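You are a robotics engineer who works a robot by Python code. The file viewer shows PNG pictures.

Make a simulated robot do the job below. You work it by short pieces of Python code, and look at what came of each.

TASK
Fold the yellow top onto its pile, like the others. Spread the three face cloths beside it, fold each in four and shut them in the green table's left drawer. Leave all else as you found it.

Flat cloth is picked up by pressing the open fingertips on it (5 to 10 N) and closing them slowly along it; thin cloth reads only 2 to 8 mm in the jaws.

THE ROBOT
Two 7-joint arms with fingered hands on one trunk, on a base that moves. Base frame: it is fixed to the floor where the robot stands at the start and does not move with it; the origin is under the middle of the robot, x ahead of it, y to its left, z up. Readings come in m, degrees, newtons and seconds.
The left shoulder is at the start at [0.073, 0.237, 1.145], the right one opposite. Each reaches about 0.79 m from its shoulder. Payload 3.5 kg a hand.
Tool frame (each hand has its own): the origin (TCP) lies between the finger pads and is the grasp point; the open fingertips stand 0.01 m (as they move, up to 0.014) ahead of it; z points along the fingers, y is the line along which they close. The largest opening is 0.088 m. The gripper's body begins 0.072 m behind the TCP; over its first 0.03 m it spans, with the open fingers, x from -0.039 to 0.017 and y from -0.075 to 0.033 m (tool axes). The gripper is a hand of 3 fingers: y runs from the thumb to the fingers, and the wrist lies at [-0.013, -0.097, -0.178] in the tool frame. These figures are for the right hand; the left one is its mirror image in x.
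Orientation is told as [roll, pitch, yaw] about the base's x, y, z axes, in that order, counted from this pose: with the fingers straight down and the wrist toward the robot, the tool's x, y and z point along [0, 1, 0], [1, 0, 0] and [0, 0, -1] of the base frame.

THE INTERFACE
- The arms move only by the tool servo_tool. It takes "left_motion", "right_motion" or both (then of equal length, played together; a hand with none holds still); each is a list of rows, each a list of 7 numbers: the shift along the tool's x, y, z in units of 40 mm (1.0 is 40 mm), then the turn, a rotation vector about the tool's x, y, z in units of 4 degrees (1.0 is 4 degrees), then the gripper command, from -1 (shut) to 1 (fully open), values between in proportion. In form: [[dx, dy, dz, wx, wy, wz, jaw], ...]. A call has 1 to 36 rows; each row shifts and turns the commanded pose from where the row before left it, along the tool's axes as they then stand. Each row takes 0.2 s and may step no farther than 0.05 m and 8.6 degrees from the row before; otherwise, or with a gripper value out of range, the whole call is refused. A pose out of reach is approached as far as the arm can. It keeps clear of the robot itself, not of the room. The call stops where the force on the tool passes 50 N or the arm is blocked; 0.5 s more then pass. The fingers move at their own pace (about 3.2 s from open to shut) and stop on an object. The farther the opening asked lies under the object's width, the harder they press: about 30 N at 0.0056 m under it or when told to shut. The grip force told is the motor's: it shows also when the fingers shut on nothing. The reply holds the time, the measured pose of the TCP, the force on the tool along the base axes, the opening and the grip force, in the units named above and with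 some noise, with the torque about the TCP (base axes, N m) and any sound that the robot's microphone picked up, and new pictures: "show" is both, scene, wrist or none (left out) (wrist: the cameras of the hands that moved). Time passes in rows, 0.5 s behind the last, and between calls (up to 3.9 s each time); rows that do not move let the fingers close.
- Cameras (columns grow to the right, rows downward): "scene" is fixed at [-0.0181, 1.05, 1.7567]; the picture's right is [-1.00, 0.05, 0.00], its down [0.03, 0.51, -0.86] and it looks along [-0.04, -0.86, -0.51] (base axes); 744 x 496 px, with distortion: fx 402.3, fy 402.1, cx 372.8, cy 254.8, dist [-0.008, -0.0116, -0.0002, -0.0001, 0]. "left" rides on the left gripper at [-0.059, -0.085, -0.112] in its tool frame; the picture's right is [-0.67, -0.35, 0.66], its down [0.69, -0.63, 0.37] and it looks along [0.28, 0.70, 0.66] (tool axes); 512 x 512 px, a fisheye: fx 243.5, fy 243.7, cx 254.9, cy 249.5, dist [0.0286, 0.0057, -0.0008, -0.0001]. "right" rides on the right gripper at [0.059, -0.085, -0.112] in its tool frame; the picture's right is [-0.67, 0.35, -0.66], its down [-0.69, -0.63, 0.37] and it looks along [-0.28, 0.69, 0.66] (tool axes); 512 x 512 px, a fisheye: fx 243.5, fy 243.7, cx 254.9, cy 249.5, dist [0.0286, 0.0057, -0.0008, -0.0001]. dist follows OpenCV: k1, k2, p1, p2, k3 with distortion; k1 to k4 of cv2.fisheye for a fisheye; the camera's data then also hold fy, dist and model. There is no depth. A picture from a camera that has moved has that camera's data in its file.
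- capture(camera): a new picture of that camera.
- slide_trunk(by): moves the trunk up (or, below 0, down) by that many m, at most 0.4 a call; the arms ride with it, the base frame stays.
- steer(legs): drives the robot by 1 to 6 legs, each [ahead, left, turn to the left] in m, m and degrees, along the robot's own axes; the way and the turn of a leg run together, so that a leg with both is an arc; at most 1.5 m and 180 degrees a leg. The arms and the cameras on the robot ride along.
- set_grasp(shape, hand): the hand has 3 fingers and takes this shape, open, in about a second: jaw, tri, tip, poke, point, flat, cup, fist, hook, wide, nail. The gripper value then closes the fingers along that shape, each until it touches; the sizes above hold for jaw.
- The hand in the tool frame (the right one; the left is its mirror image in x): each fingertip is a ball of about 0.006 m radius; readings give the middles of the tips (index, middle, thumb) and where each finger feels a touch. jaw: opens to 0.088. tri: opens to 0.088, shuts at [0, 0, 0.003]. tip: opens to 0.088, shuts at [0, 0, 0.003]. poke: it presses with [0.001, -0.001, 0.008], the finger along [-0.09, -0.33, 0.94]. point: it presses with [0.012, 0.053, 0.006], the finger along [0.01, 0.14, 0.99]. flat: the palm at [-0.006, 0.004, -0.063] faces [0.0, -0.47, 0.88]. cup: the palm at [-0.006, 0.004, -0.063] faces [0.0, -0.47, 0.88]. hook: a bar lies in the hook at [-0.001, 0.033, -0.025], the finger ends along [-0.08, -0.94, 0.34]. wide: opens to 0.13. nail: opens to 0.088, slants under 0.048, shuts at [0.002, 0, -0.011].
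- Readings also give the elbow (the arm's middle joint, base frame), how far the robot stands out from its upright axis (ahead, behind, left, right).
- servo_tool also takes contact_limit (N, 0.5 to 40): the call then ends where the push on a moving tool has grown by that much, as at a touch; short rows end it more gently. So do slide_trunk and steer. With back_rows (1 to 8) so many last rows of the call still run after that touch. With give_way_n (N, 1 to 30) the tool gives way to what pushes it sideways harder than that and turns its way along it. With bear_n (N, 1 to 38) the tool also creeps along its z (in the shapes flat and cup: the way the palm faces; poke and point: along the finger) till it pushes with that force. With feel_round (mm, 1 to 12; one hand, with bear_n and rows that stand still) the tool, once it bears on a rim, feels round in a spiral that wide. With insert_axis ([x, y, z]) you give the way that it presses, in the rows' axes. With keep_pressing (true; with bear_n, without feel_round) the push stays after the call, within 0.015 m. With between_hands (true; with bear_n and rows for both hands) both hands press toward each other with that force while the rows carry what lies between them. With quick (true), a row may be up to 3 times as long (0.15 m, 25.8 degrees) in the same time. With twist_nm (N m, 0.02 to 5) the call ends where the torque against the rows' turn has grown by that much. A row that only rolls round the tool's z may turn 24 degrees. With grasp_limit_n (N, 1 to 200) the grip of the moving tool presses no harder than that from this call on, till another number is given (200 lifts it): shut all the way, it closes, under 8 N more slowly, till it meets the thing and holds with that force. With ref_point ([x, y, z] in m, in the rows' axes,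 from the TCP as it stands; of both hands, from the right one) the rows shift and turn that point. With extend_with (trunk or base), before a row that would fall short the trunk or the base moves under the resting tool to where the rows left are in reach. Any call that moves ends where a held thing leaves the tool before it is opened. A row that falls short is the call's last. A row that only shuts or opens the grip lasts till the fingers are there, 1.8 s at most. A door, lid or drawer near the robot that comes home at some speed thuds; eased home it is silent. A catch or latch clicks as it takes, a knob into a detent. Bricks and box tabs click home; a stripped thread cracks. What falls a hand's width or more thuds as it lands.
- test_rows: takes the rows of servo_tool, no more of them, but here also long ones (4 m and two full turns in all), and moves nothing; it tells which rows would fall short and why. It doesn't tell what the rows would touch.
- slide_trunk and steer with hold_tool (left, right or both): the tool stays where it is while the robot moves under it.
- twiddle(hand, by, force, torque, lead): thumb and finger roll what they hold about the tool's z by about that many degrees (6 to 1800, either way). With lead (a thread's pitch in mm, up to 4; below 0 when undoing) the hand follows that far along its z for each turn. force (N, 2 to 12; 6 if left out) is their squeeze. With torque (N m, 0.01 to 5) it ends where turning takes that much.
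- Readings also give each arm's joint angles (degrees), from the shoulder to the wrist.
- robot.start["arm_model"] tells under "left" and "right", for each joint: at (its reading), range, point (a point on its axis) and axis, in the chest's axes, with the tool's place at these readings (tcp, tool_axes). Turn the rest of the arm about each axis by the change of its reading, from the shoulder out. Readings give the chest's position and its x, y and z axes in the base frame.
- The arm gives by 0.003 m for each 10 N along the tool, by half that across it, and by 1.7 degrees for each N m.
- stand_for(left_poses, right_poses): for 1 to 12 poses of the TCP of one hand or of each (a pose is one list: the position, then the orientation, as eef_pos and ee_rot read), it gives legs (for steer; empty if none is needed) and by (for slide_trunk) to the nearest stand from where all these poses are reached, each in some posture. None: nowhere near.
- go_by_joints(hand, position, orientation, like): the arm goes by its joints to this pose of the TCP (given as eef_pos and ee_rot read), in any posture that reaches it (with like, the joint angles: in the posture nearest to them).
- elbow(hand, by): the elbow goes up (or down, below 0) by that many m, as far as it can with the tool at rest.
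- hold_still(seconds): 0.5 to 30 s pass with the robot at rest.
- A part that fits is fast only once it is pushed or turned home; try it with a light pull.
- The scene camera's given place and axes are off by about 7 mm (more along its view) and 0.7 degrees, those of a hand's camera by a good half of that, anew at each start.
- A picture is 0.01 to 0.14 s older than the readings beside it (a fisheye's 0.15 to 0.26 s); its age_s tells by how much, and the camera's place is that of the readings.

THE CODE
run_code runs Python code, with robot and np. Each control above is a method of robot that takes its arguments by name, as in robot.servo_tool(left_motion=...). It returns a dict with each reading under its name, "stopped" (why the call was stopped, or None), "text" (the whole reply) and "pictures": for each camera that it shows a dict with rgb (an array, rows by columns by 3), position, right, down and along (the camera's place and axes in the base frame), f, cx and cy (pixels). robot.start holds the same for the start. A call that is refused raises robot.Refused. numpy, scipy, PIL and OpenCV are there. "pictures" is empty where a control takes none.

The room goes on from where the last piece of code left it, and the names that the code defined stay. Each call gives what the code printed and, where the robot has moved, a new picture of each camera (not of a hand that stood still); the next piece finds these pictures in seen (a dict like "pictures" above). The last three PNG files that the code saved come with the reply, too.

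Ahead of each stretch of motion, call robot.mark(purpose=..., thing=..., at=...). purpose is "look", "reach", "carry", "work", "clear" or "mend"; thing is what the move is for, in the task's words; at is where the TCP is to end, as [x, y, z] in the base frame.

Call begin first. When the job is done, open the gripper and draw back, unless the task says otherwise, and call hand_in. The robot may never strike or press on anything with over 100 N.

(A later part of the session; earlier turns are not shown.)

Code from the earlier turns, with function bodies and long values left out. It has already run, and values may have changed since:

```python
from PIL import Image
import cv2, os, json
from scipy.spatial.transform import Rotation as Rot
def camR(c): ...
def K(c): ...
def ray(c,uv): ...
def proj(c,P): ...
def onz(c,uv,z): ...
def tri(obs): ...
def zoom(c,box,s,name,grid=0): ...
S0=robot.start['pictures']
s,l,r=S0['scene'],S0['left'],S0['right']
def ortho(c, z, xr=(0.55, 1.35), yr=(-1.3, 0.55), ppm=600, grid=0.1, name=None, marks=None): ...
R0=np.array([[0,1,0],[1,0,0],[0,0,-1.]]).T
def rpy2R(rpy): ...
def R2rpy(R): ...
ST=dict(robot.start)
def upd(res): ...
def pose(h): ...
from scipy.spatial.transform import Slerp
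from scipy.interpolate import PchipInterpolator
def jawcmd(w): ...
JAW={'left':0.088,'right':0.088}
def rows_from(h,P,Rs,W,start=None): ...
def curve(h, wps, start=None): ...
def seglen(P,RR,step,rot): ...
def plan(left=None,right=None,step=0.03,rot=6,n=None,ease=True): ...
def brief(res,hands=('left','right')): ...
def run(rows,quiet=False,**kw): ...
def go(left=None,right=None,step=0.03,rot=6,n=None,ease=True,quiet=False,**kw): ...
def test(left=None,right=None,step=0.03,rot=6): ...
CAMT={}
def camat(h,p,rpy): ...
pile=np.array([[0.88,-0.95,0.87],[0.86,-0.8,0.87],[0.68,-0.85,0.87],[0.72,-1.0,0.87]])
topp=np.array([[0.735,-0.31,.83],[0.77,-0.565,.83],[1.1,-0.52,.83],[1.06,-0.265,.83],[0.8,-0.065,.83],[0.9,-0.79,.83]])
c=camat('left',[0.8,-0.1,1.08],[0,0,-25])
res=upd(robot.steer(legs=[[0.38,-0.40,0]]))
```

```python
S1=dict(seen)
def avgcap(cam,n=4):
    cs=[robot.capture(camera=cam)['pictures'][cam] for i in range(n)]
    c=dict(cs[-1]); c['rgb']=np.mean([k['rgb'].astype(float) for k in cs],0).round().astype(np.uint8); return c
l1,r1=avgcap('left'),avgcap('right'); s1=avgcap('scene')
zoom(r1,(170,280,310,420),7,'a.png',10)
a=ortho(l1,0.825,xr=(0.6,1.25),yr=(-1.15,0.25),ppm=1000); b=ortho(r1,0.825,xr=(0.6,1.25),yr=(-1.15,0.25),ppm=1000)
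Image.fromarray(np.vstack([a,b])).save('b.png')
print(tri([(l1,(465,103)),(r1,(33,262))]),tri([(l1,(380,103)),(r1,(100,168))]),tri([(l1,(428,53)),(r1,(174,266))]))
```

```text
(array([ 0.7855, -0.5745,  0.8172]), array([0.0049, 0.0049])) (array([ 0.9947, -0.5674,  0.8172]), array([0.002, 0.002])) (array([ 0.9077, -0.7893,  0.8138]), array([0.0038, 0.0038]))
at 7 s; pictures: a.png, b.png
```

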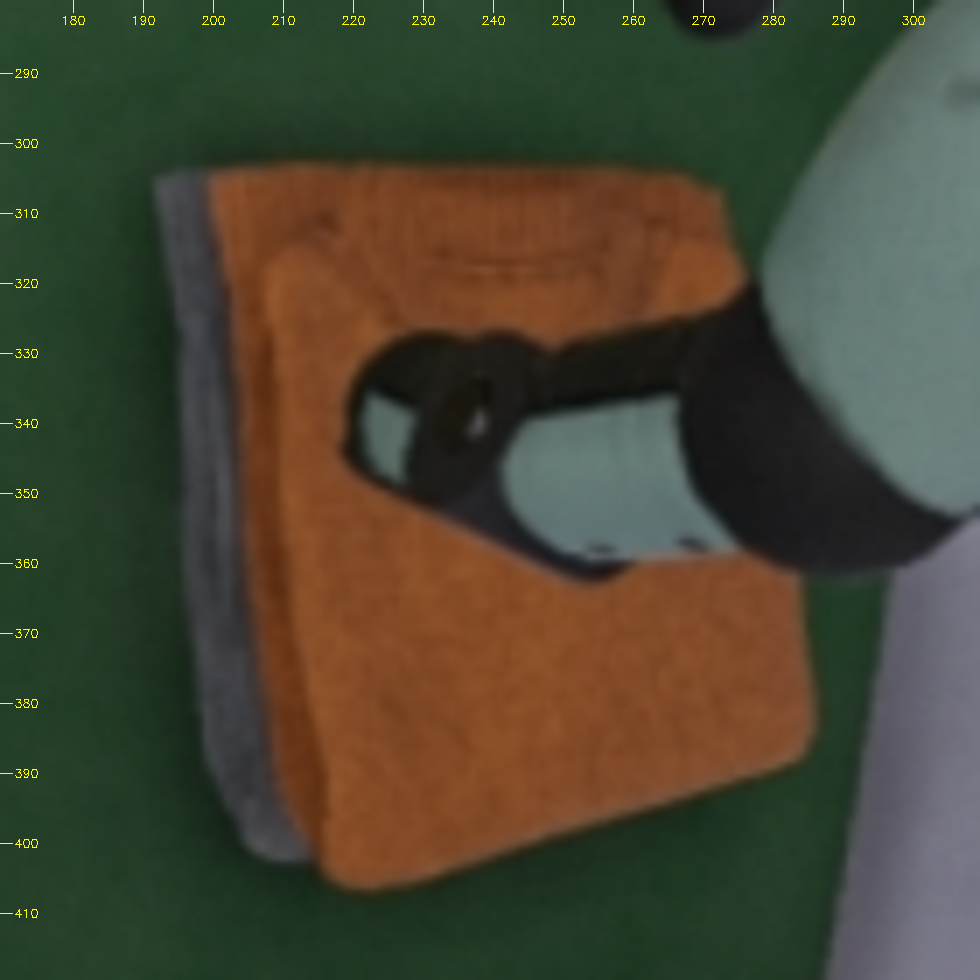

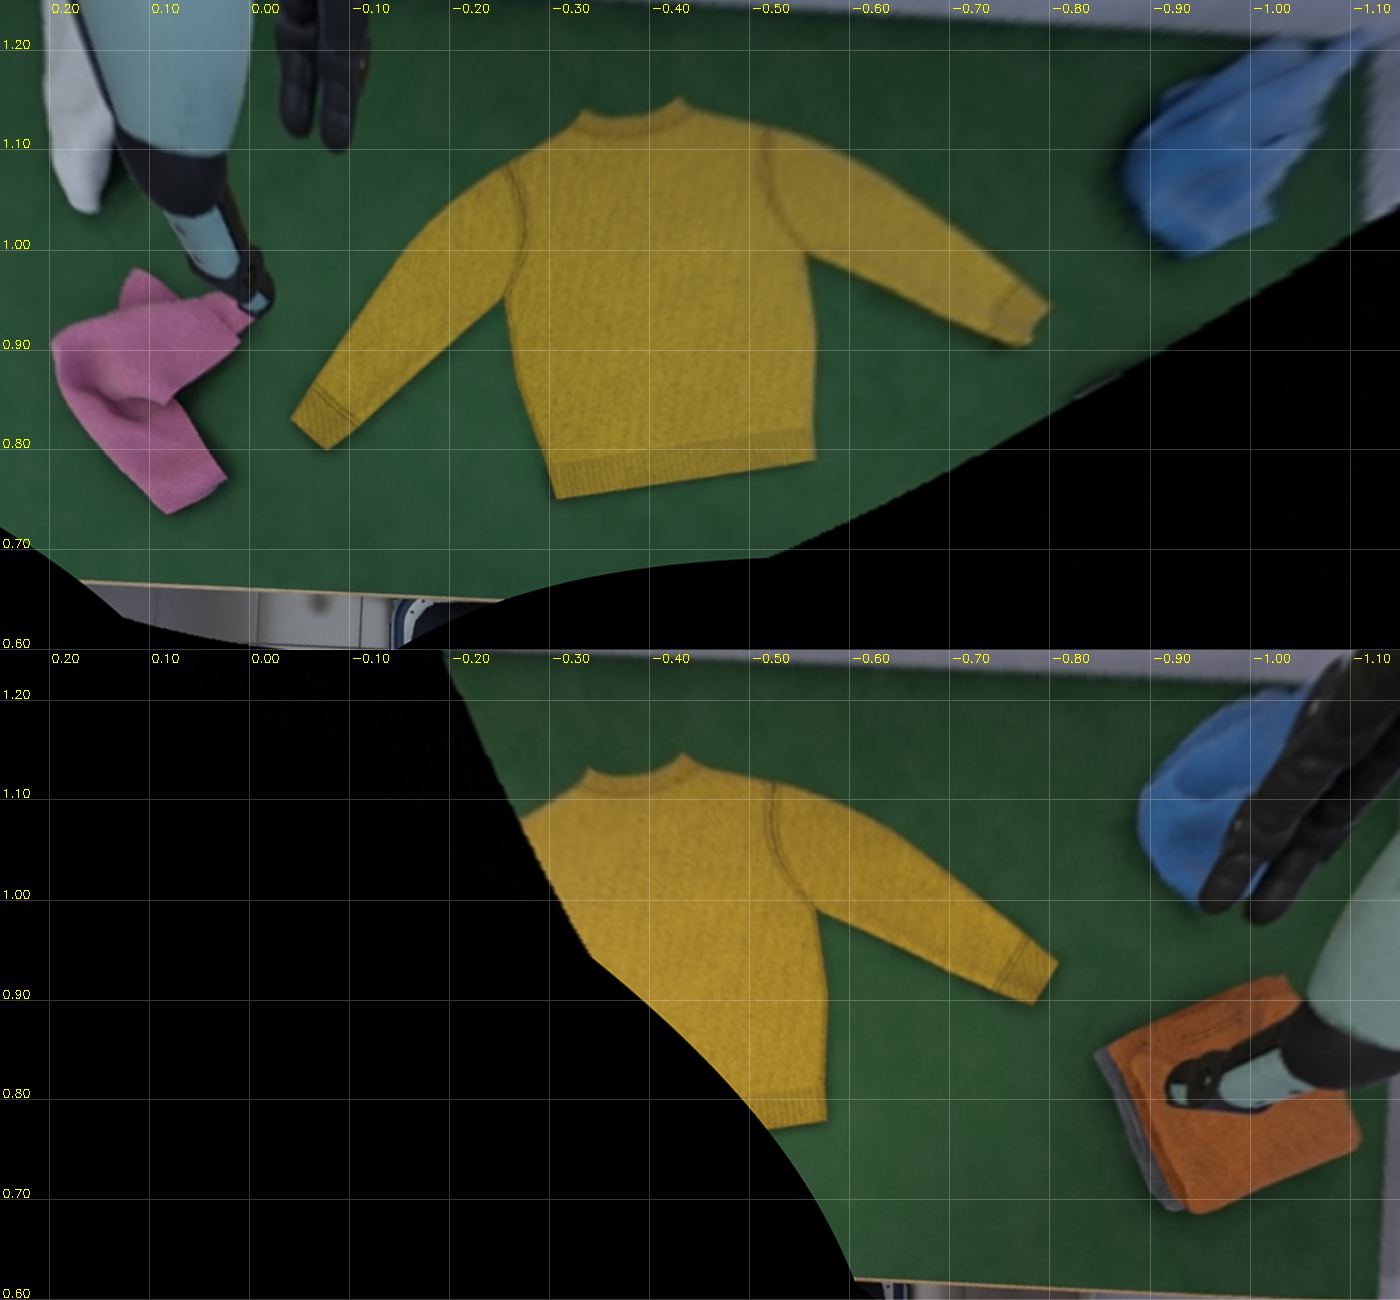

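```python
AM=robot.start['arm_model']
def fk(h,q,full=False):
    m=AM[h]; R=np.eye(3); t=np.zeros(3); pts=[];axs=[]
    for i in range(7):
        a=np.array(m['axis'][i]); a=a/np.linalg.norm(a); p=np.array(m['point'][i])
        pts.append(R@p+t); axs.append(R@a)
        Ri=Rot.from_rotvec(a*np.radians(q[i]-m['at'][i])).as_matrix()
        t=t+R@(p-Ri@p); R=R@Ri
    P=R@np.array(m['tcp'])+t; Q=R@np.array(m['tool_axes']).T
    return (P,Q,np.array(pts),np.array(axs)) if full else (P,Q)
def chest(): return np.array(ST['chest position']),np.array(ST['chest axes']).T
cp,cR=chest()
for h in ('left','right'):
    P,Q=fk(h,ST[h+'_joint angles']); print(cp+cR@P,R2rpy(cR@Q),ST[h+'_eef_pos'])
O=np.array([0.7675,-0.4405]); th=np.radians(8); eu=np.array([np.cos(th),np.sin(th)]); ev=np.array([-np.sin(th),np.cos(th)])
def T(u,v,z): return np.r_[O+u*eu+v*ev,z]
Lg=np.array([0.815,-0.06])+0.022*np.array([0.68,-0.73]); Rg=np.array([0.92,-0.796])+0.022*np.array([0.49,0.87])
print(Lg,Rg)
test(left=[([*Lg,0.84],[0,0,-30]),(T(0.14,0.16,1.02),[0,0,-65]),(T(0.08,-0.02,0.85),[0,0,-100])])
test(right=[([*Rg,0.84],[0,0,45]),(T(0.14,-0.16,1.02),[0,0,80]),(T(0.08,0.02,0.85),[0,0,110])]);
```

```text
[ 0.796  -0.0941  1.0827] [  0.1226  -0.3247 -21.891 ] [0.7991, -0.095, 1.0805]
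[ 0.7554 -0.7645  1.1042] [  0.037    0.1002 -14.701 ] [0.7588, -0.7652, 1.1018]
[ 0.83   -0.0761] [ 0.9308 -0.7769]
31 every row is in reach
left fingertips at the last pose, as now bent (base frame): [[0.838, -0.476, 0.848], [0.852, -0.479, 0.848], [0.853, -0.42, 0.848]]
34 right hand would fall short: row 10, 11, 12, 13, 14, 15, 16, 17, 18, 19, 20, 21, 22, 23, 24, 25, 26, 27, 28, 29, 30, 31, 32, 33, 34 (row 10: joint 7 at its end (1 is at the shoulder); short by 0.009 m and 2.0 degrees; another posture of the arm reaches the last pose; with extend_with the robot looks for a place from which the rows are in reach)
right fingertips at the last pose, as now bent (base frame): [[0.83, -0.385, 0.846], [0.843, -0.38, 0.847], [0.854, -0.437, 0.848]]
at 7 s; pictures: scene
```

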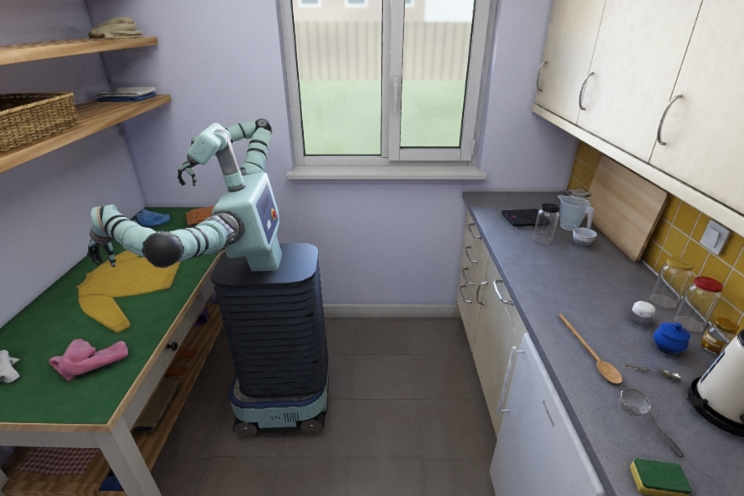

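```python
from scipy.optimize import least_squares
def ik(h,p,R,q0,ch=None,wq=0.02):
    cp,cR=ch or chest(); pt=cR.T@(np.array(p)-cp); Rt=cR.T@R
    rg=np.array(AM[h]['range']); q=np.clip(np.array(q0,float),rg[:,0]+1,rg[:,1]-1); mid=rg.mean(1); half=(rg[:,1]-rg[:,0])/2
    for it in range(60):
        P,Q,pts,axs=fk(h,q,True)
        e=np.r_[pt-P,0.25*Rot.from_matrix(Rt@Q.T).as_rotvec()]
        J=np.vstack([np.cross(axs,P-pts).T,0.25*axs.T])
        Jp=J.T@np.linalg.inv(J@J.T+1e-4*np.eye(6))
        x=(q-mid)/half; g=-x**5*wq*5
        dq=Jp@e+(np.eye(7)-Jp@J)@g*(it<45)
        dq*=min(1,0.3/ (np.abs(dq).max()+1e-9))
        q=np.clip(q+np.degrees(dq),rg[:,0],rg[:,1])
    P,Q,pts,axs=fk(h,q,True)
    err=np.linalg.norm(pt-P)+0.25*Rot.from_matrix(Rt@Q.T).magnitude()
    return q,err,cp+cR@pts[3]
qa=np.array(ST['right_joint angles']); qb=qa.copy(); qb[4]+=180; qb[5]*=-1; qb[6]+=180
for nm,q0 in (('now',qa),('flip',qb)):
  for p in ([*Rg,0.84],[0.85,-0.45,0.84]):
    q=q0
    for yaw in (-30,0,30,60,90,120):
        q,e,el=ik('right',p,rpy2R([0,0,yaw]),q); print(nm,np.round(p,2),yaw,q.round(),round(e,3),el.round(2))
```

```text
now [ 0.93 -0.78  0.84] -30 [  69.   76.  -81.  100. -154.   69. -109.] 0.0 [ 0.62 -0.88  1.14]
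now [ 0.93 -0.78  0.84] 0 [  75.   82.  -92.   97. -133.   36. -131.] 0.0 [ 0.61 -0.89  1.16]
now [ 0.93 -0.78  0.84] 30 [  57.   79.  -65.   85.  -89.   39. -172.] 0.182 [ 0.59 -0.9   1.12]
now [ 0.93 -0.78  0.84] 60 [  59.   59.  -47.   46.  -89.   80. -172.] 0.519 [ 0.65 -0.84  1.07]
now [ 0.93 -0.78  0.84] 90 [  71.   49.  -64.   17.  -84.  107. -172.] 0.748 [ 0.71 -0.78  1.08]
now [ 0.93 -0.78  0.84] 120 [ 78.  44. -87.  15. -90. 126.  -0.] 0.007 [ 0.72 -0.75  1.09]
now [ 0.85 -0.45  0.84] -30 [ -66.  147.   68.  116. -150.   93.  -62.] 0.406 [ 0.63 -0.81  1.26]
now [ 0.85 -0.45  0.84] 0 [ -66.  147.   64.  118. -158.   72.  -77.] 0.336 [ 0.63 -0.81  1.26]
now [ 0.85 -0.45  0.84] 30 [ -66.  147.   61.  114. -157.   42.  -93.] 0.276 [ 0.63 -0.82  1.25]
now [ 0.85 -0.45  0.84] 60 [ -66.  147.   57.  105. -124.   11. -135.] 0.257 [ 0.63 -0.82  1.25]
now [ 0.85 -0.45  0.84] 90 [ -66.  147.   49.   95. -164.  -25.  -93.] 0.303 [ 0.63 -0.82  1.25]
now [ 0.85 -0.45  0.84] 120 [ -66.  147.   51.   84. -164.  -52. -101.] 0.358 [ 0.63 -0.82  1.25]
flip [ 0.93 -0.78  0.84] -30 [ 37.  61. -30.  98.  59. -91.  93.] 0.0 [ 0.59 -0.87  1.02]
flip [ 0.93 -0.78  0.84] 0 [ 35.  68. -31.  96.  69. -64.  51.] 0.0 [ 0.57 -0.89  1.04]
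flip [ 0.93 -0.78  0.84] 30 [ 36.  67. -29.  85.  98. -60.  -1.] 0.0 [ 0.57 -0.89  1.04]
flip [ 0.93 -0.78  0.84] 60 [ 41.  57. -19.  68. 117. -88. -35.] 0.0 [ 0.61 -0.86  1.01]
flip [ 0.93 -0.78  0.84] 90 [  53.   48.  -15.   46.  126. -119.  -54.] 0.0 [ 0.66 -0.81  1.02]
flip [ 0.93 -0.78  0.84] 120 [  72.   37.   -3.   11.  108. -142.  -81.] 0.007 [ 0.73 -0.74  1.08]
flip [ 0.85 -0.45  0.84] -30 [-66. 147.  68. 116.  86. -94. 172.] 0.4 [ 0.63 -0.81  1.26]
flip [ 0.85 -0.45  0.84] 0 [-66. 147.  64. 118.  62. -72. 143.] 0.336 [ 0.63 -0.81  1.26]
flip [ 0.85 -0.45  0.84] 30 [-66. 147.  61. 114.  45. -42. 109.] 0.276 [ 0.63 -0.82  1.25]
flip [ 0.85 -0.45  0.84] 60 [-66. 147.  55. 105.  57. -10.  56.] 0.258 [ 0.63 -0.82  1.25]
flip [ 0.85 -0.45  0.84] 90 [-66. 147.  56.  94. -19.  26.  90.] 0.286 [ 0.63 -0.82  1.25]
flip [ 0.85 -0.45  0.84] 120 [-66. 147.  59.  84. -28.  53.  60.] 0.341 [ 0.63 -0.82  1.25]
at 7 s; pictures: none, as the robot has not moved
```

```python
qg,e,el=ik('right',[*Rg,1.0],rpy2R([0,0,45]),[36,67,-29,85,105,-65,-15]); print(qg,e)
for t in np.linspace(0,1,7):
    P,Q,pts,_=fk('right',qa+(qg-qa)*t,True); print((cp+cR@P).round(2),(cp+cR@pts[5]).round(2),(cp+cR@pts[3]).round(2))
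d=ray(s,(170,97))[0]; print('shelf corner',[(s['position']+d*(y-1.05)/d[1]).round(2) for y in (-0.8,-1.05)])
```

```text
[ 49.2862  72.6083 -20.231   82.863  122.4133 -89.4789  -4.2778] 5.660967399361797e-16
[ 0.76 -0.76  1.1 ] [ 0.66 -0.75  1.28] [ 0.4  -0.87  1.32]
[ 0.82 -0.66  1.17] [ 0.69 -0.77  1.29] [ 0.43 -0.89  1.29]
[ 0.88 -0.66  1.3 ] [ 0.73 -0.79  1.29] [ 0.47 -0.91  1.26]
[ 0.95 -0.78  1.34] [ 0.77 -0.81  1.27] [ 0.5  -0.92  1.22]
[ 1.   -0.88  1.24] [ 0.8  -0.83  1.25] [ 0.54 -0.92  1.18]
[ 0.99 -0.87  1.09] [ 0.84 -0.85  1.22] [ 0.57 -0.91  1.14]
[ 0.93 -0.78  1.  ] [ 0.87 -0.85  1.18] [ 0.6  -0.89  1.1 ]
shelf corner [array([ 0.75, -0.8 ,  1.46]), array([ 0.85, -1.05,  1.43])]
at 7 s; pictures: none, as the robot has not moved
```

```python
robot.mark(purpose='reach',thing='yellow top cuffs',at=[*Rg,0.85])
go(left=[([*Lg,0.94],[0,0,-30],0.035)],right=[([0.88,-0.73,0.95],[0,0,-8],0.035)])
try:
    res=upd(robot.go_by_joints(hand='right',position=[*map(float,Rg),0.94],orientation=[0,0,45],like=[40,62,-22,78,112,-75,-15])); brief(res)
except robot.Refused as e: print('refused',e)
```

```text
L [0.8301, -0.0759, 0.941] [0.0, 0.0, -29.9] F [0.0, 1.1, 1.4] w 0.0357 g 0.0 elb [0.513, 0.136, 1.181] q [39.7, 97.4, -39.1, 122.1, 96.8, -47.9, 25.7]
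R [0.8808, -0.7298, 0.9503] [0.2, 0.2, -8.1] F [-0.1, -0.4, 0.4] w 0.0347 g 0.1 elb [0.561, -0.914, 1.121] q [43.1, 82.1, -32.4, 119.3, -148.3, 84.3, -145.8]
   left joints allow a turn about the tool's z of : [100.0, -90.0]
   right joints allow a turn about the tool's z of : [340.0, -20.0]
L [0.83, -0.076, 0.9416] [0.0, 0.0, -29.9] F [0.3, 2.9, 1.2] w 0.0357 g 0.1 elb [0.513, 0.135, 1.181] q [39.8, 97.7, -39.0, 122.2, 97.1, -47.9, 25.6]
R [0.9307, -0.7771, 0.9404] [0.2, 0.1, 45.1] F [-0.4, -0.4, 0.1] w 0.035 g 0.1 elb [0.588, -0.895, 1.077] q [43.2, 70.9, -21.5, 83.8, 118.1, -81.5, -9.9]
at 14 s; pictures: scene, right, left
```

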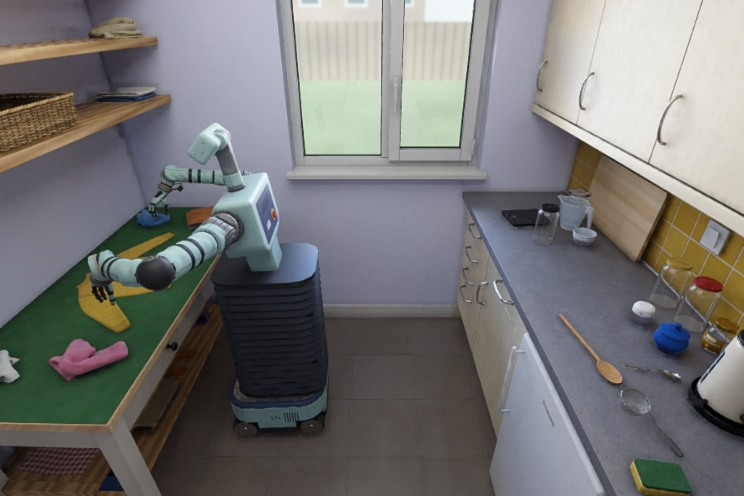

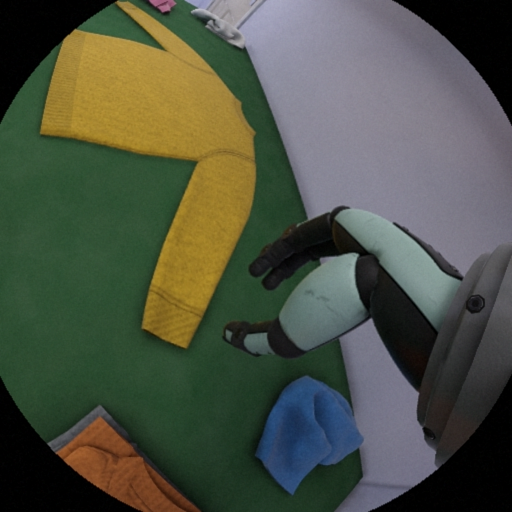

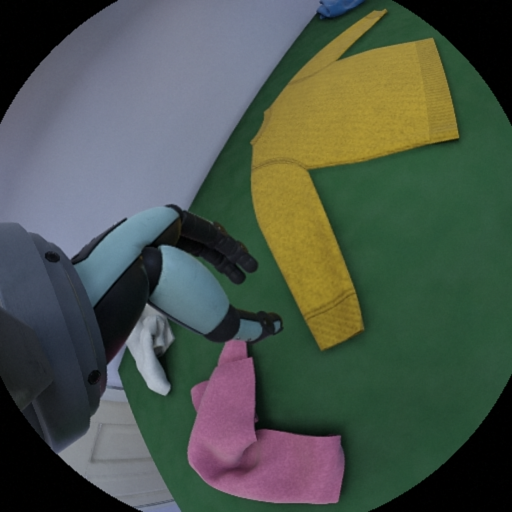

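```python
from scipy.spatial import cKDTree
l2,r2=avgcap('left',3),avgcap('right',3)
def ymask(c):
    a=cv2.GaussianBlur(c['rgb'].astype(np.float32),(0,0),0.6); R_,G_,B_=a[...,0],a[...,1],a[...,2]
    return R_,G_,B_
def ycont(c):
    a=cv2.resize(c['rgb'],None,fx=4,fy=4,interpolation=cv2.INTER_CUBIC).astype(np.float32)
    R_,G_,B_=a[...,0],a[...,1],a[...,2]
    core=((R_>G_)&(G_>0.68*R_)&(B_<0.55*G_)&(R_>80)).astype(np.uint8)
    n,lab,st,_=cv2.connectedComponentsWithStats(core); k=1+np.argmax(st[1:,4]); core=(lab==k).astype(np.uint8)
    core=cv2.morphologyEx(core,cv2.MORPH_CLOSE,np.ones((9,9),np.uint8))
    ct=max(cv2.findContours(core,cv2.RETR_EXTERNAL,cv2.CHAIN_APPROX_NONE)[0],key=len)[:,0,:]
    green=((G_>1.25*R_)&(G_>1.1*B_)).astype(np.uint8); gd=cv2.dilate(green,np.ones((17,17),np.uint8))
    ok=gd[ct[:,1],ct[:,0]]>0
    return ((ct[ok]+.5)/4-.5)[::6]
COR={'left':np.zeros(6),'right':np.zeros(6),'scene':np.zeros(6)}
def fix(c,name,cor=None):
    k=(cor or COR)[name]; c=dict(c); M=camR(c); U,_,Vt=np.linalg.svd(M); M=U@Vt
    c['position']=np.array(c['position'])+M@k[:3]; M=M@Rot.from_rotvec(k[3:]).as_matrix()
    c['right'],c['down'],c['along']=M.T; return c
views=[('left',l1),('left',l2),('right',r1),('right',r2),('scene',S0['scene']),('left',S0['left'])]
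cts=[ycont(c) for n,c in views]
tipsobs=[]
def resid(x,ret=False):
    cor={'left':x[:6],'right':x[6:12],'scene':x[12:18]}; z=x[18]
    Ps=[onz(fix(c,n,cor),ct,z)[:,:2] for (n,c),ct in zip(views,cts)]
    ref=Ps[0]; out=[]
    nrm=np.roll(ref,-2,0)-np.roll(ref,2,0); nrm=np.c_[-nrm[:,1],nrm[:,0]]; nrm/=np.linalg.norm(nrm,axis=1)[:,None]
    t=cKDTree(ref)
    for P in Ps[1:]:
        d,i=t.query(P); e=((P-ref[i])*nrm[i]).sum(1); out.append(e/0.002/np.sqrt(len(P)/25))
    sg=np.r_[[.0025]*3,[.005]*3,[.0025]*3,[.005]*3,[.006]*3,[.009]*3]
    if ret: return Ps,[np.std(o)*0.002*np.sqrt(len(o)/25) for o in out]
    return np.r_[np.concatenate(out),x[:18]/sg]
x0=np.r_[np.zeros(18),0.82]
sol=least_squares(resid,x0,loss='soft_l1',x_scale=0.003,diff_step=None)
print(sol.x.round(4),resid(x0,True)[1],resid(sol.x,True)[1])
COR={'left':sol.x[:6],'right':sol.x[6:12],'scene':sol.x[12:18]}; ZT=sol.x[18]
a=ortho(fix(l2,'left'),ZT,xr=(0.65,1.2),yr=(-1.1,0.2),ppm=1000); b=ortho(fix(r2,'right'),ZT,xr=(0.65,1.2),yr=(-1.1,0.2),ppm=1000,marks=[Rg])
Image.fromarray(np.vstack([a,b])).save('b.png')
print(onz(fix(l2,'left'),[(323,350),(363,329)],ZT),onz(fix(r2,'right'),[(142,327),(187,347)],ZT))
```

```text
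[ 0.0041  0.003  -0.0076  0.0058  0.0084  0.0039 -0.0062 -0.0032 -0.0016 -0.0082  0.0008 -0.0047 -0.0013 -0.0006 -0.0136  0.0005 -0.0003  0.0019  0.8222] [np.float64(0.002393662750227145), np.float64(0.00789022450601759), np.float64(0.010226508585374631), np.float64(0.018777907466965345), np.float64(0.0036204100100468194)] [np.float64(0.002889408869738068), np.float64(0.0057625834456313555), np.float64(0.003291282245540197), np.float64(0.0017158670553047647), np.float64(0.001994684004442371)]
[[ 0.8213 -0.0431  0.8222]
 [ 0.7914 -0.0785  0.8222]] [[ 0.8915 -0.778   0.8222]
 [ 0.9341 -0.8038  0.8222]]
at 14 s; pictures: b.png
```

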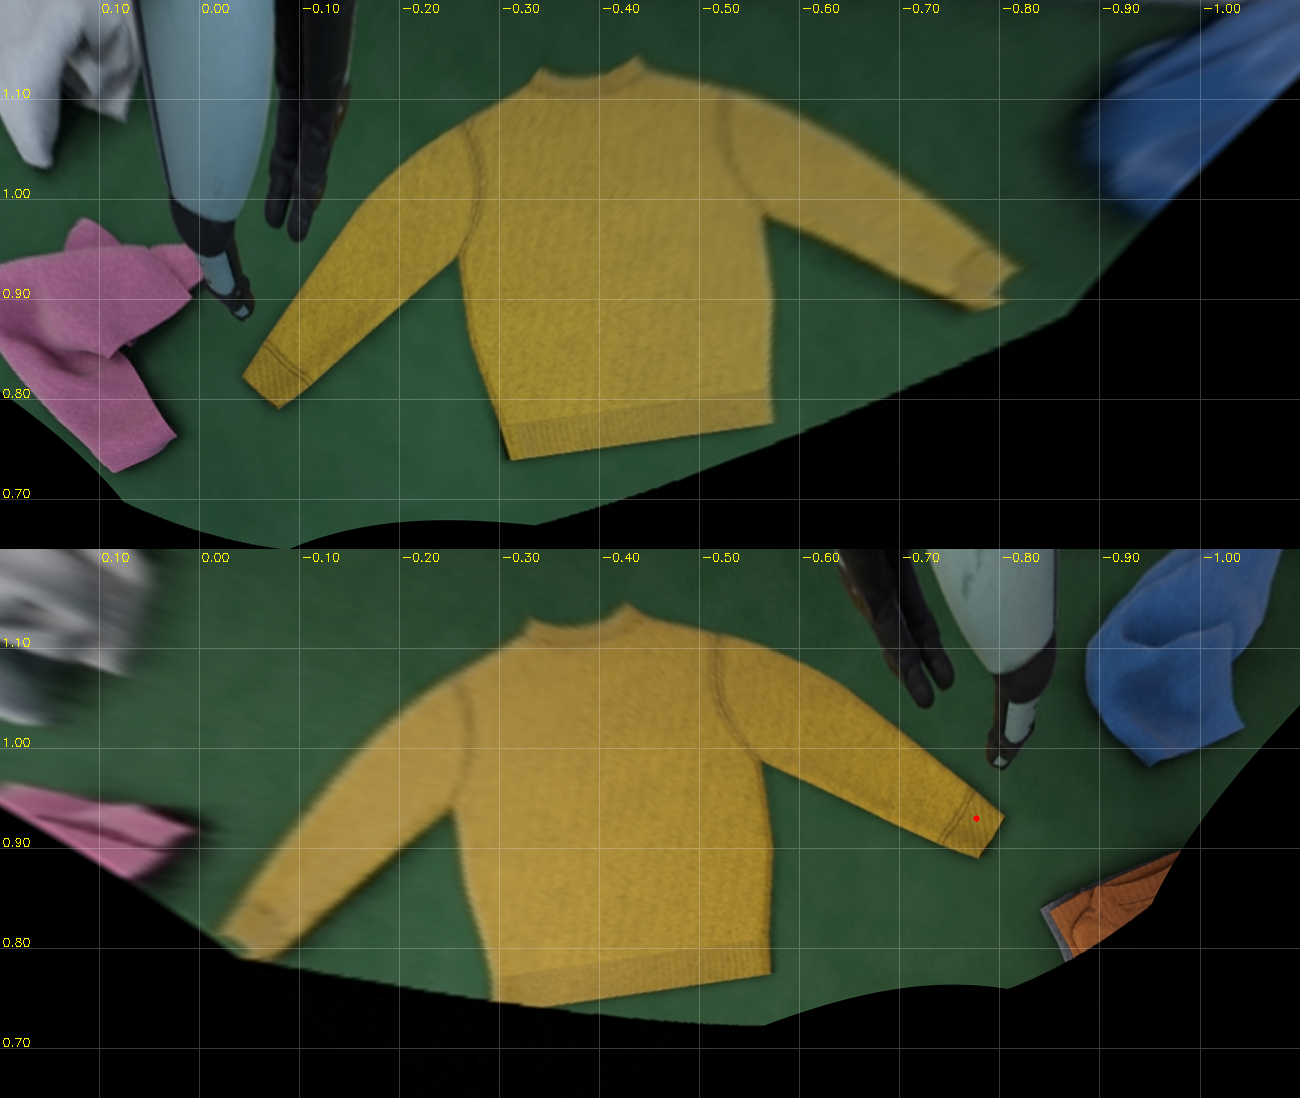

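```python
Lg=np.array([0.826,-0.077]); Rg=np.array([0.927,-0.775])
robot.mark(purpose='reach',thing='yellow top cuffs',at=[*Lg,0.835])
go(left=[([*Lg,0.85],)],right=[([*Rg,0.85],)],step=0.02)
def still(hands,n,w0,w1=None):
    w1=w0 if w1 is None else w1
    return {h:[[0,0,0,0,0,0,jawcmd(w)] for w in np.linspace(w0,w1,n+1)[1:]] for h in hands}
res=run(still(['left','right'],8,0.035),bear_n=6); print(res['text'])
```

```text
L [0.8256, -0.077, 0.8502] [0.0, 0.0, -29.9] F [0.9, 0.4, 2.2] w 0.0357 g 0.1 elb [0.522, 0.136, 1.125] q [31.9, 88.2, -43.3, 118.8, 78.5, -41.3, 28.1]
R [0.9279, -0.7752, 0.8493] [0.1, 0.2, 45.1] F [-0.2, 0.7, 0.9] w 0.035 g 0.1 elb [0.581, -0.883, 1.0299] q [36.3, 63.7, -22.1, 80.3, 110.0, -73.0, -18.7]
   left joints allow a turn about the tool's z of : [260.0, -90.0]
   right joints allow a turn about the tool's z of : [130.0, -70.0]
L [0.8258, -0.077, 0.8439] [0.0, 0.0, -29.9] F [-0.3, 0.6, 1.9] w 0.0357 g 0.1 elb [0.522, 0.135, 1.121] q [31.5, 87.4, -43.6, 118.2, 77.4, -41.0, 28.1]
R [0.928, -0.7751, 0.8384] [0.2, 0.2, 45.1] F [-1.1, 0.8, -0.2] w 0.035 g 0.0 elb [0.581, -0.88, 1.025] q [35.8, 62.7, -22.3, 79.3, 109.2, -72.2, -19.9]
   left_mean force : [0.08, 0.71, 1.92]
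   right_mean force : [-0.28, 0.17, 0.85]
   left joints allow a turn about the tool's z of : [260.0, -90.0]
   right joints allow a turn about the tool's z of : [130.0, -70.0]
clock: 18.0
left_eef_pos: [0.8258, -0.077, 0.8439]
left_ee_rot: [0.0, 0.0, -29.9]
left_ft_force: [-0.3, 0.6, 1.9]
left_mean force: [0.08, 0.71, 1.92]
left_ft_torque: [-0.03, -0.02, -0.28]
left_width: 0.0357
left_finger_force: 0.1
left_shape: jaw
left_fingertips: [[-0.0046, 0.0226, 0.0038], [0.0093, 0.0241, 0.0029], [0.0004, -0.0252, 0.0029]]
left_joint angles: [31.5, 87.4, -43.6, 118.2, 77.4, -41.0, 28.1]
left_elbow: [0.522, 0.135, 1.121]
right_eef_pos: [0.928, -0.7751, 0.8384]
right_ee_rot: [0.2, 0.2, 45.1]
right_ft_force: [-1.1, 0.8, -0.2]
right_mean force: [-0.28, 0.17, 0.85]
right_ft_torque: [-0.12, -0.33, 0.15]
right_width: 0.035
right_finger_force: 0.0
right_shape: jaw
right_fingertips: [[0.0038, 0.0229, 0.0031], [-0.0091, 0.0241, 0.003], [0.0, -0.0237, 0.0031]]
right_joint angles: [35.8, 62.7, -22.3, 79.3, 109.2, -72.2, -19.9]
right_elbow: [0.581, -0.88, 1.025]
left joints allow a turn about the tool's z of: [260.0, -90.0]
right joints allow a turn about the tool's z of: [130.0, -70.0]
trunk travel left (down, up): [-0.219, 0.235]
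robot x, y, heading: [0.3748, -0.3952, 0.0]
stands out: [0.6, 0.24, 0.6, 0.56]
chest position: [0.397, -0.3958, 1.142]
chest axes: [[0.9888, 0.0017, -0.1493], [-0.0017, 1.0, 0.0], [0.1493, 0.0002, 0.9888]]
at 18 s; pictures: scene, right, left
```

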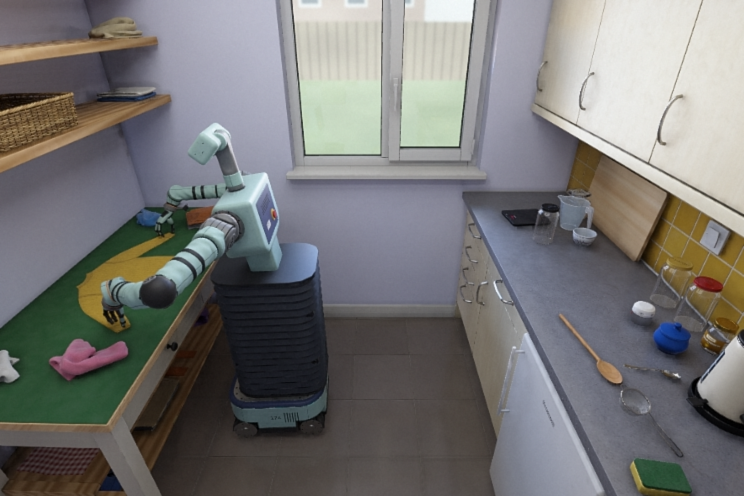

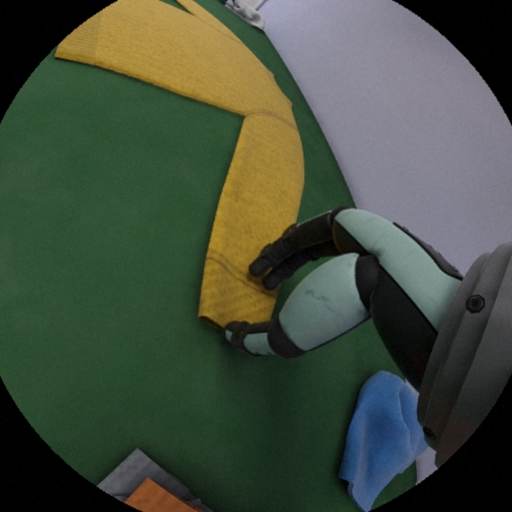

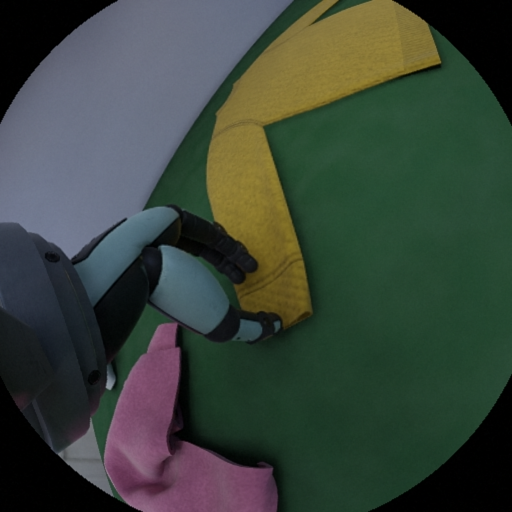

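```python
res=run(still(['left','right'],14,0.035),bear_n=8)
print(res['left_fingertips'],res['right_fingertips'])
```

```text
L [0.8253, -0.0766, 0.833] [0.0, -0.4, -29.9] F [0.8, 1.9, 9.8] w 0.034 g 0.2 elb [0.523, 0.135, 1.112] q [30.6, 85.8, -44.0, 117.0, 75.3, -40.1, 27.9]
R [0.9282, -0.7749, 0.8335] [0.0, -0.4, 45.0] F [0.8, 0.4, 8.3] w 0.0354 g 0.0 elb [0.581, -0.878, 1.021] q [35.5, 61.8, -22.1, 78.4, 108.8, -71.4, -21.2]
   left_mean force : [0.43, 1.03, 4.04]
   right_mean force : [0.1, 0.4, 6.83]
   left joints allow a turn about the tool's z of : [250.0, -90.0]
   right joints allow a turn about the tool's z of : [140.0, -70.0]
[[-0.0056, 0.0229, 0.0046], [0.0092, 0.0232, 0.003], [-0.0002, -0.0242, 0.0027]] [[0.0052, 0.023, 0.0025], [-0.0089, 0.0233, 0.0032], [-0.0003, -0.0241, 0.0017]]
at 21 s; pictures: scene, right, left
```

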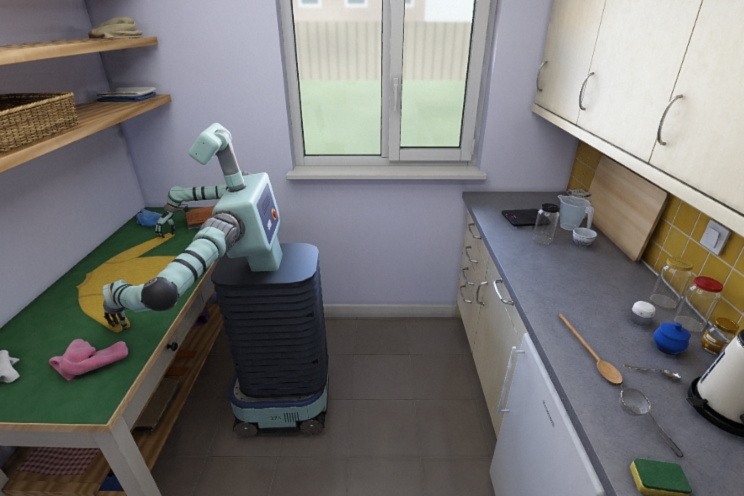

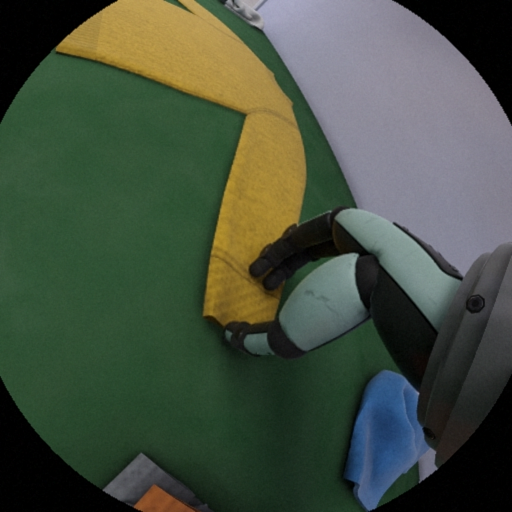

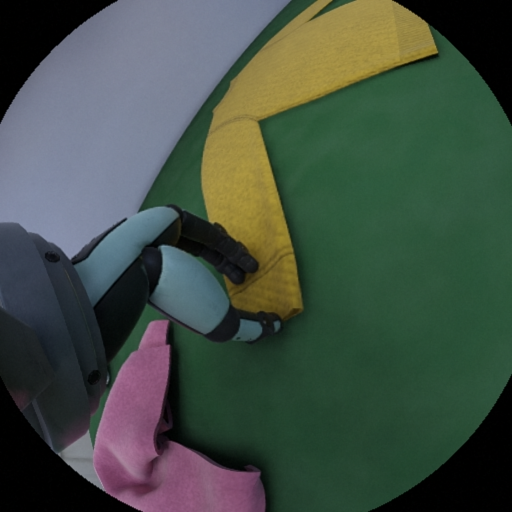

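```python
l3,r3=seen['left'],seen['right']
rows=still(['left','right'],9,0.035,0.0)
for h in rows: rows[h]+=[[0,0,0,0,0,0,-1]]*2
res=run(rows,bear_n=7)
print({k:v for k,v in res.items() if 'tip' in k or 'touch' in k})
```

```text
L [0.8255, -0.0769, 0.8321] [0.0, -0.2, -29.9] F [-1.2, 0.7, 6.8] w 0.0044 g 30.0 elb [0.523, 0.134, 1.111] q [30.6, 85.7, -44.0, 117.1, 75.4, -40.3, 28.0]
R [0.928, -0.7742, 0.8327] [0.1, -0.1, 45.0] F [1.0, 1.1, 5.5] w 0.0041 g 30.6 elb [0.581, -0.878, 1.021] q [35.5, 61.9, -22.3, 78.7, 108.7, -71.5, -20.8]
   left_mean force : [0.82, 0.52, 6.79]
   right_mean force : [1.24, 0.7, 6.92]
   left joints allow a turn about the tool's z of : [250.0, -90.0]
   right joints allow a turn about the tool's z of : [140.0, -70.0]
{'left_fingertips': [[-0.0043, 0.0078, 0.0018], [0.0068, 0.0056, 0.0019], [-0.001, -0.0023, 0.0005]], 'right_fingertips': [[0.0048, 0.0073, 0.0022], [-0.0093, 0.0076, 0.0016], [-0.0016, 0.0, 0.0004]]}
at 26 s; pictures: scene, right, left
```

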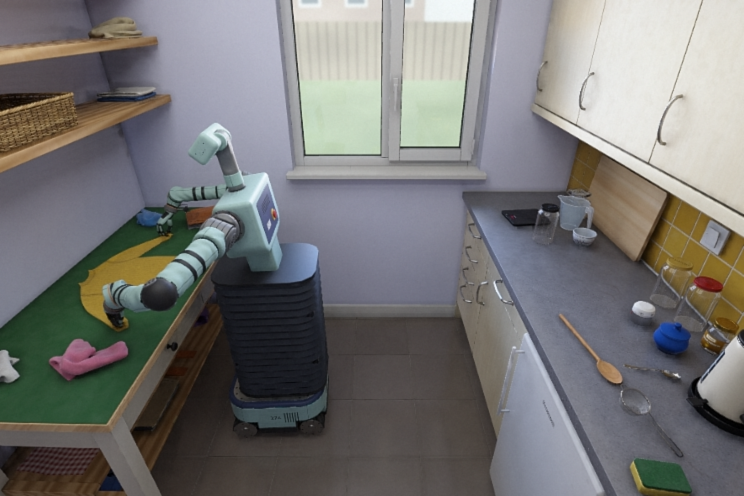

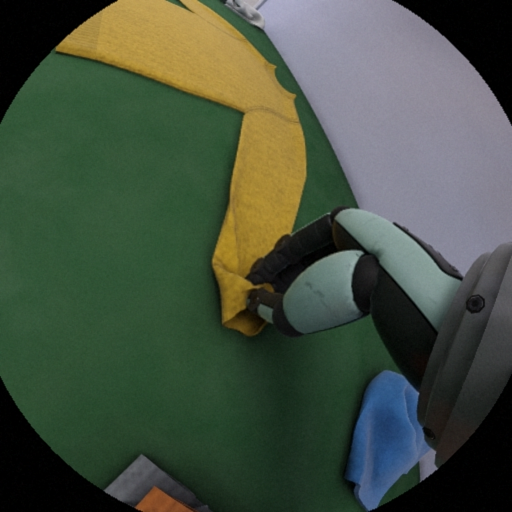

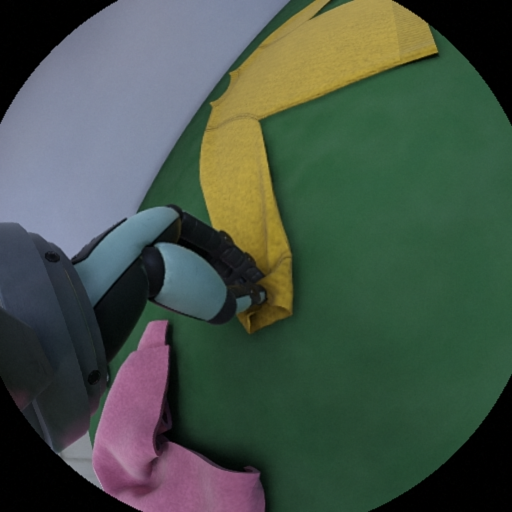

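```python
O=np.array([0.763,-0.441])
def UV(p): d=np.array(p)[:2]-O; return np.array([d@eu,d@ev])
def arc(p0,p1,hgt,y0,y1,n=6,w=None):
    p0=np.array(p0,float);p1=np.array(p1,float); y0=np.array(y0,float); y1=np.array(y1,float); out=[]
    for f in np.linspace(0,np.pi,n+1)[1:]:
        t=(1-np.cos(f))/2; t=0.75*t+0.25*f/np.pi
        out.append((p0+(p1-p0)*t+np.array([0,0,hgt*np.sin(f)]),list(y0+(y1-y0)*f/np.pi),w))
    return out
pL=pose('left')[0]; print(UV(pL))
end=T(0.08,-0.012,0.848)
robot.mark(purpose='work',thing='yellow top left sleeve',at=end.tolist())
res=go(left=arc(pL,end,0.145,[0,0,-30],[0,0,-100]),step=0.025)
```

```text
[0.1126 0.3519]
L [0.8425, -0.442, 0.845] [-0.1, -0.1, -100.2] F [-0.2, 1.8, 1.8] w 0.0031 g 30.1 elb [0.722, -0.102, 1.02] q [68.1, 27.3, -58.9, 84.5, 108.3, -75.5, -19.6]
   left joints allow a turn about the tool's z of : [100.0, -130.0]
at 32 s; pictures: scene, left
```

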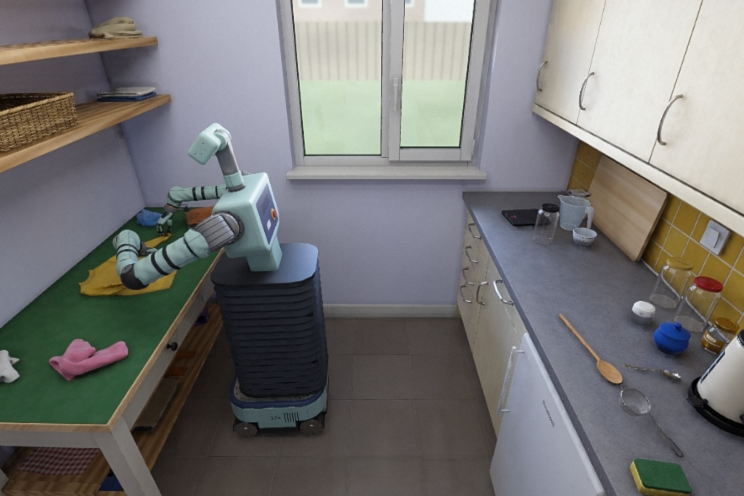

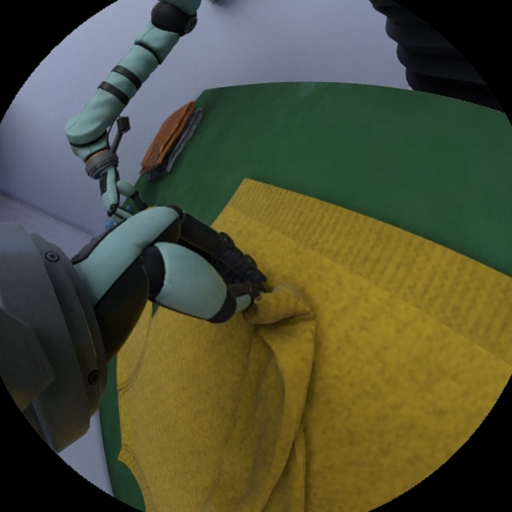

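```python
def view(cams,z=0.825,xr=(0.65,1.2),yr=(-0.85,0.0),ppm=900,name='a.png',marks=None,n=2,axis=0):
    ims=[];cs={}
    for cam in cams:
        c=fix(avgcap(cam,n),cam); cs[cam]=c; ims.append(ortho(c,z,xr,yr,ppm,marks=marks,grid=0.05 if ppm>1100 else 0.1))
    Image.fromarray(np.concatenate(ims,axis)).save(name); return cs
cs=view(['scene','right'],ppm=1000)
```

```text
at 37 s; pictures: a.png
```

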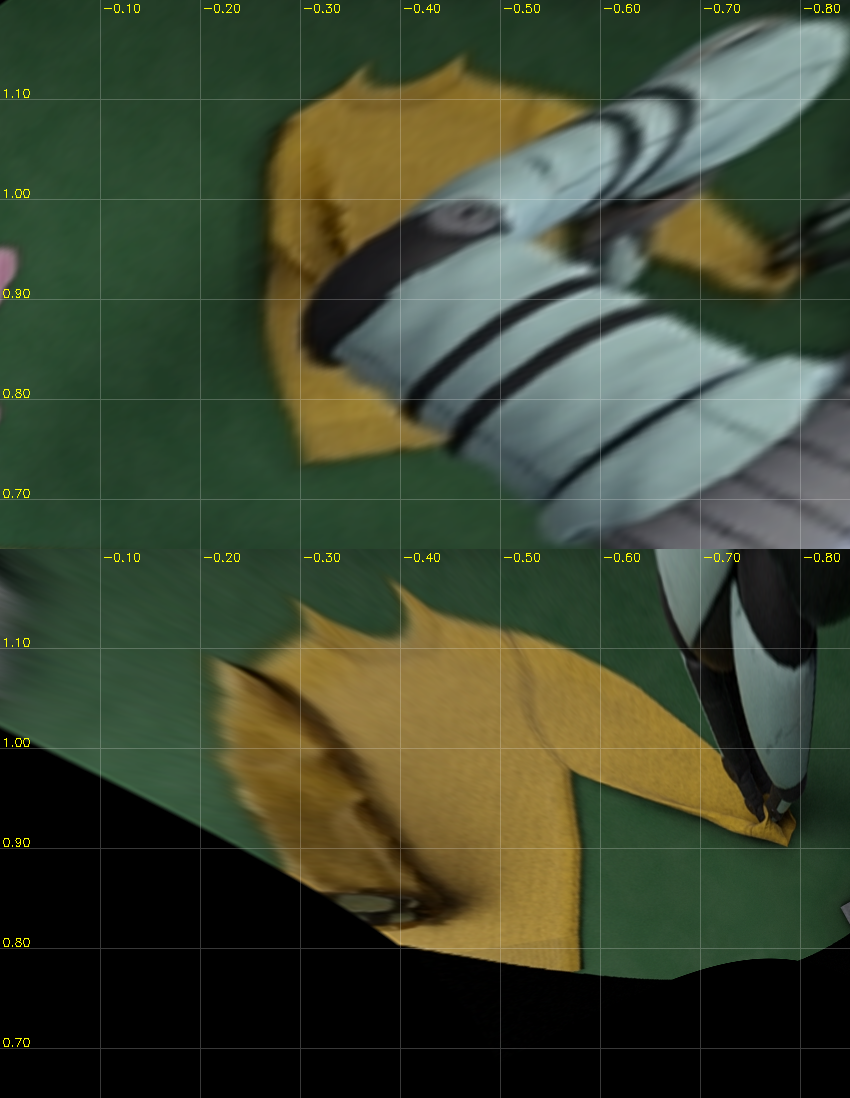

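```python
pL=pose('left')[0]
robot.mark(purpose='clear',thing='yellow top left sleeve',at=[0.88,-0.2,1.03])
run(still(['left'],5,0.004,0.04),quiet=True)
res=go(left=[(pL+[-0.005,-0.005,0.05],None,0.04),([0.85,-0.33,1.0],[0,0,-65]),([0.88,-0.18,1.03],[0,0,-40])])
cs=view(['left'],ppm=1200,yr=(-0.85,-0.15))
```

```text
L [0.8801, -0.1794, 1.0311] [-0.2, 0.1, -40.1] F [-0.3, 0.7, 1.2] w 0.0398 g 0.0 elb [0.614, 0.096, 1.171] q [71.8, 79.9, -48.9, 114.1, 109.5, -72.0, 32.9]
   left joints allow a turn about the tool's z of : [80.0, -140.0]
at 44 s; pictures: scene, left, a.png
```

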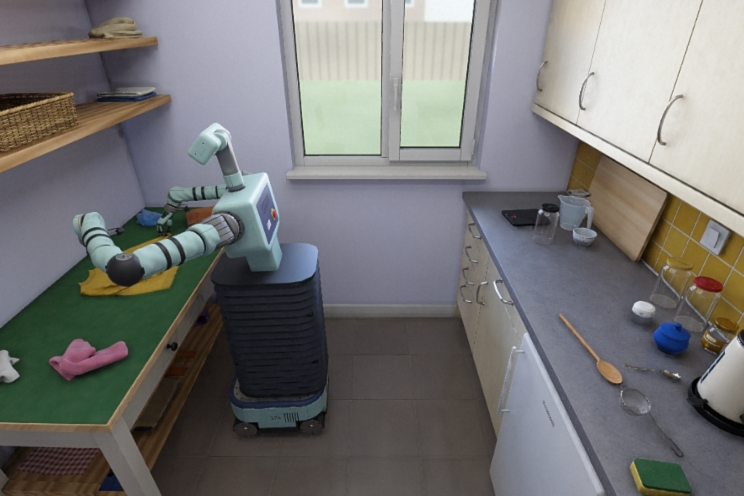

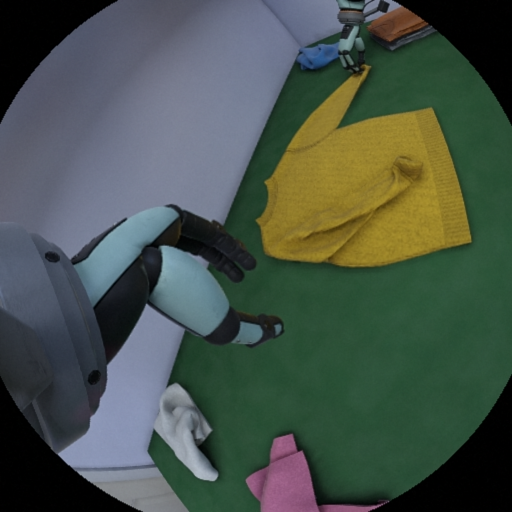

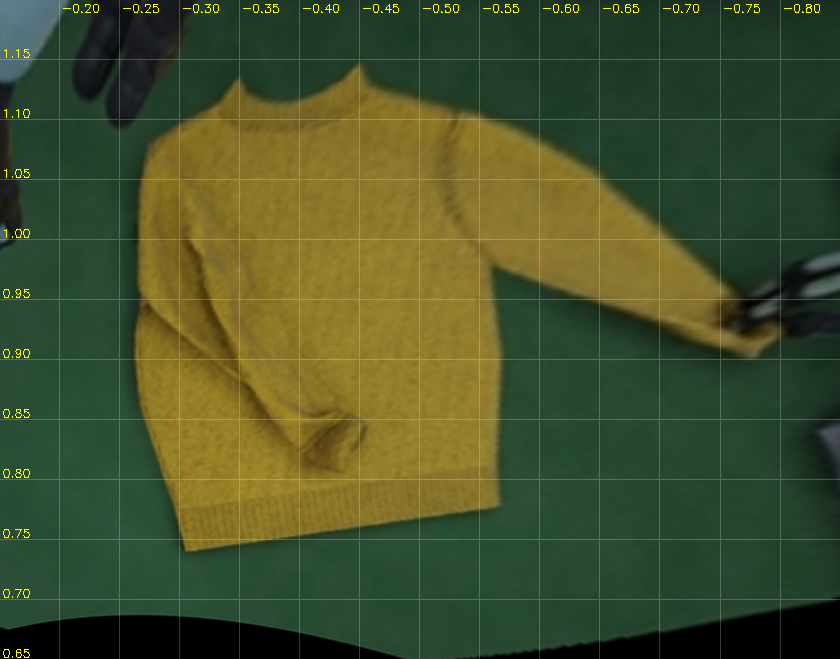

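```python
pR=pose('right')[0]; print(UV(pR))
end=T(0.112,0.018,0.853)
robot.mark(purpose='work',thing='yellow top right sleeve',at=end.tolist())
res=go(right=arc(pR,end,0.145,[0,0,45],[0,0,108]),step=0.025)
cs=view(['left'],ppm=1200,yr=(-0.75,-0.15))
```

```text
[ 0.1168 -0.3534]
R [0.8709, -0.407, 0.8491] [0.2, 0.1, 107.8] F [-0.1, -0.8, 0.8] w 0.0034 g 29.9 elb [0.709, -0.699, 0.999] q [62.2, 27.2, -45.0, 78.7, 115.5, -94.9, -29.3]
   right joints allow a turn about the tool's z of : [150.0, -200.0]
at 50 s; pictures: scene, right, a.png
```

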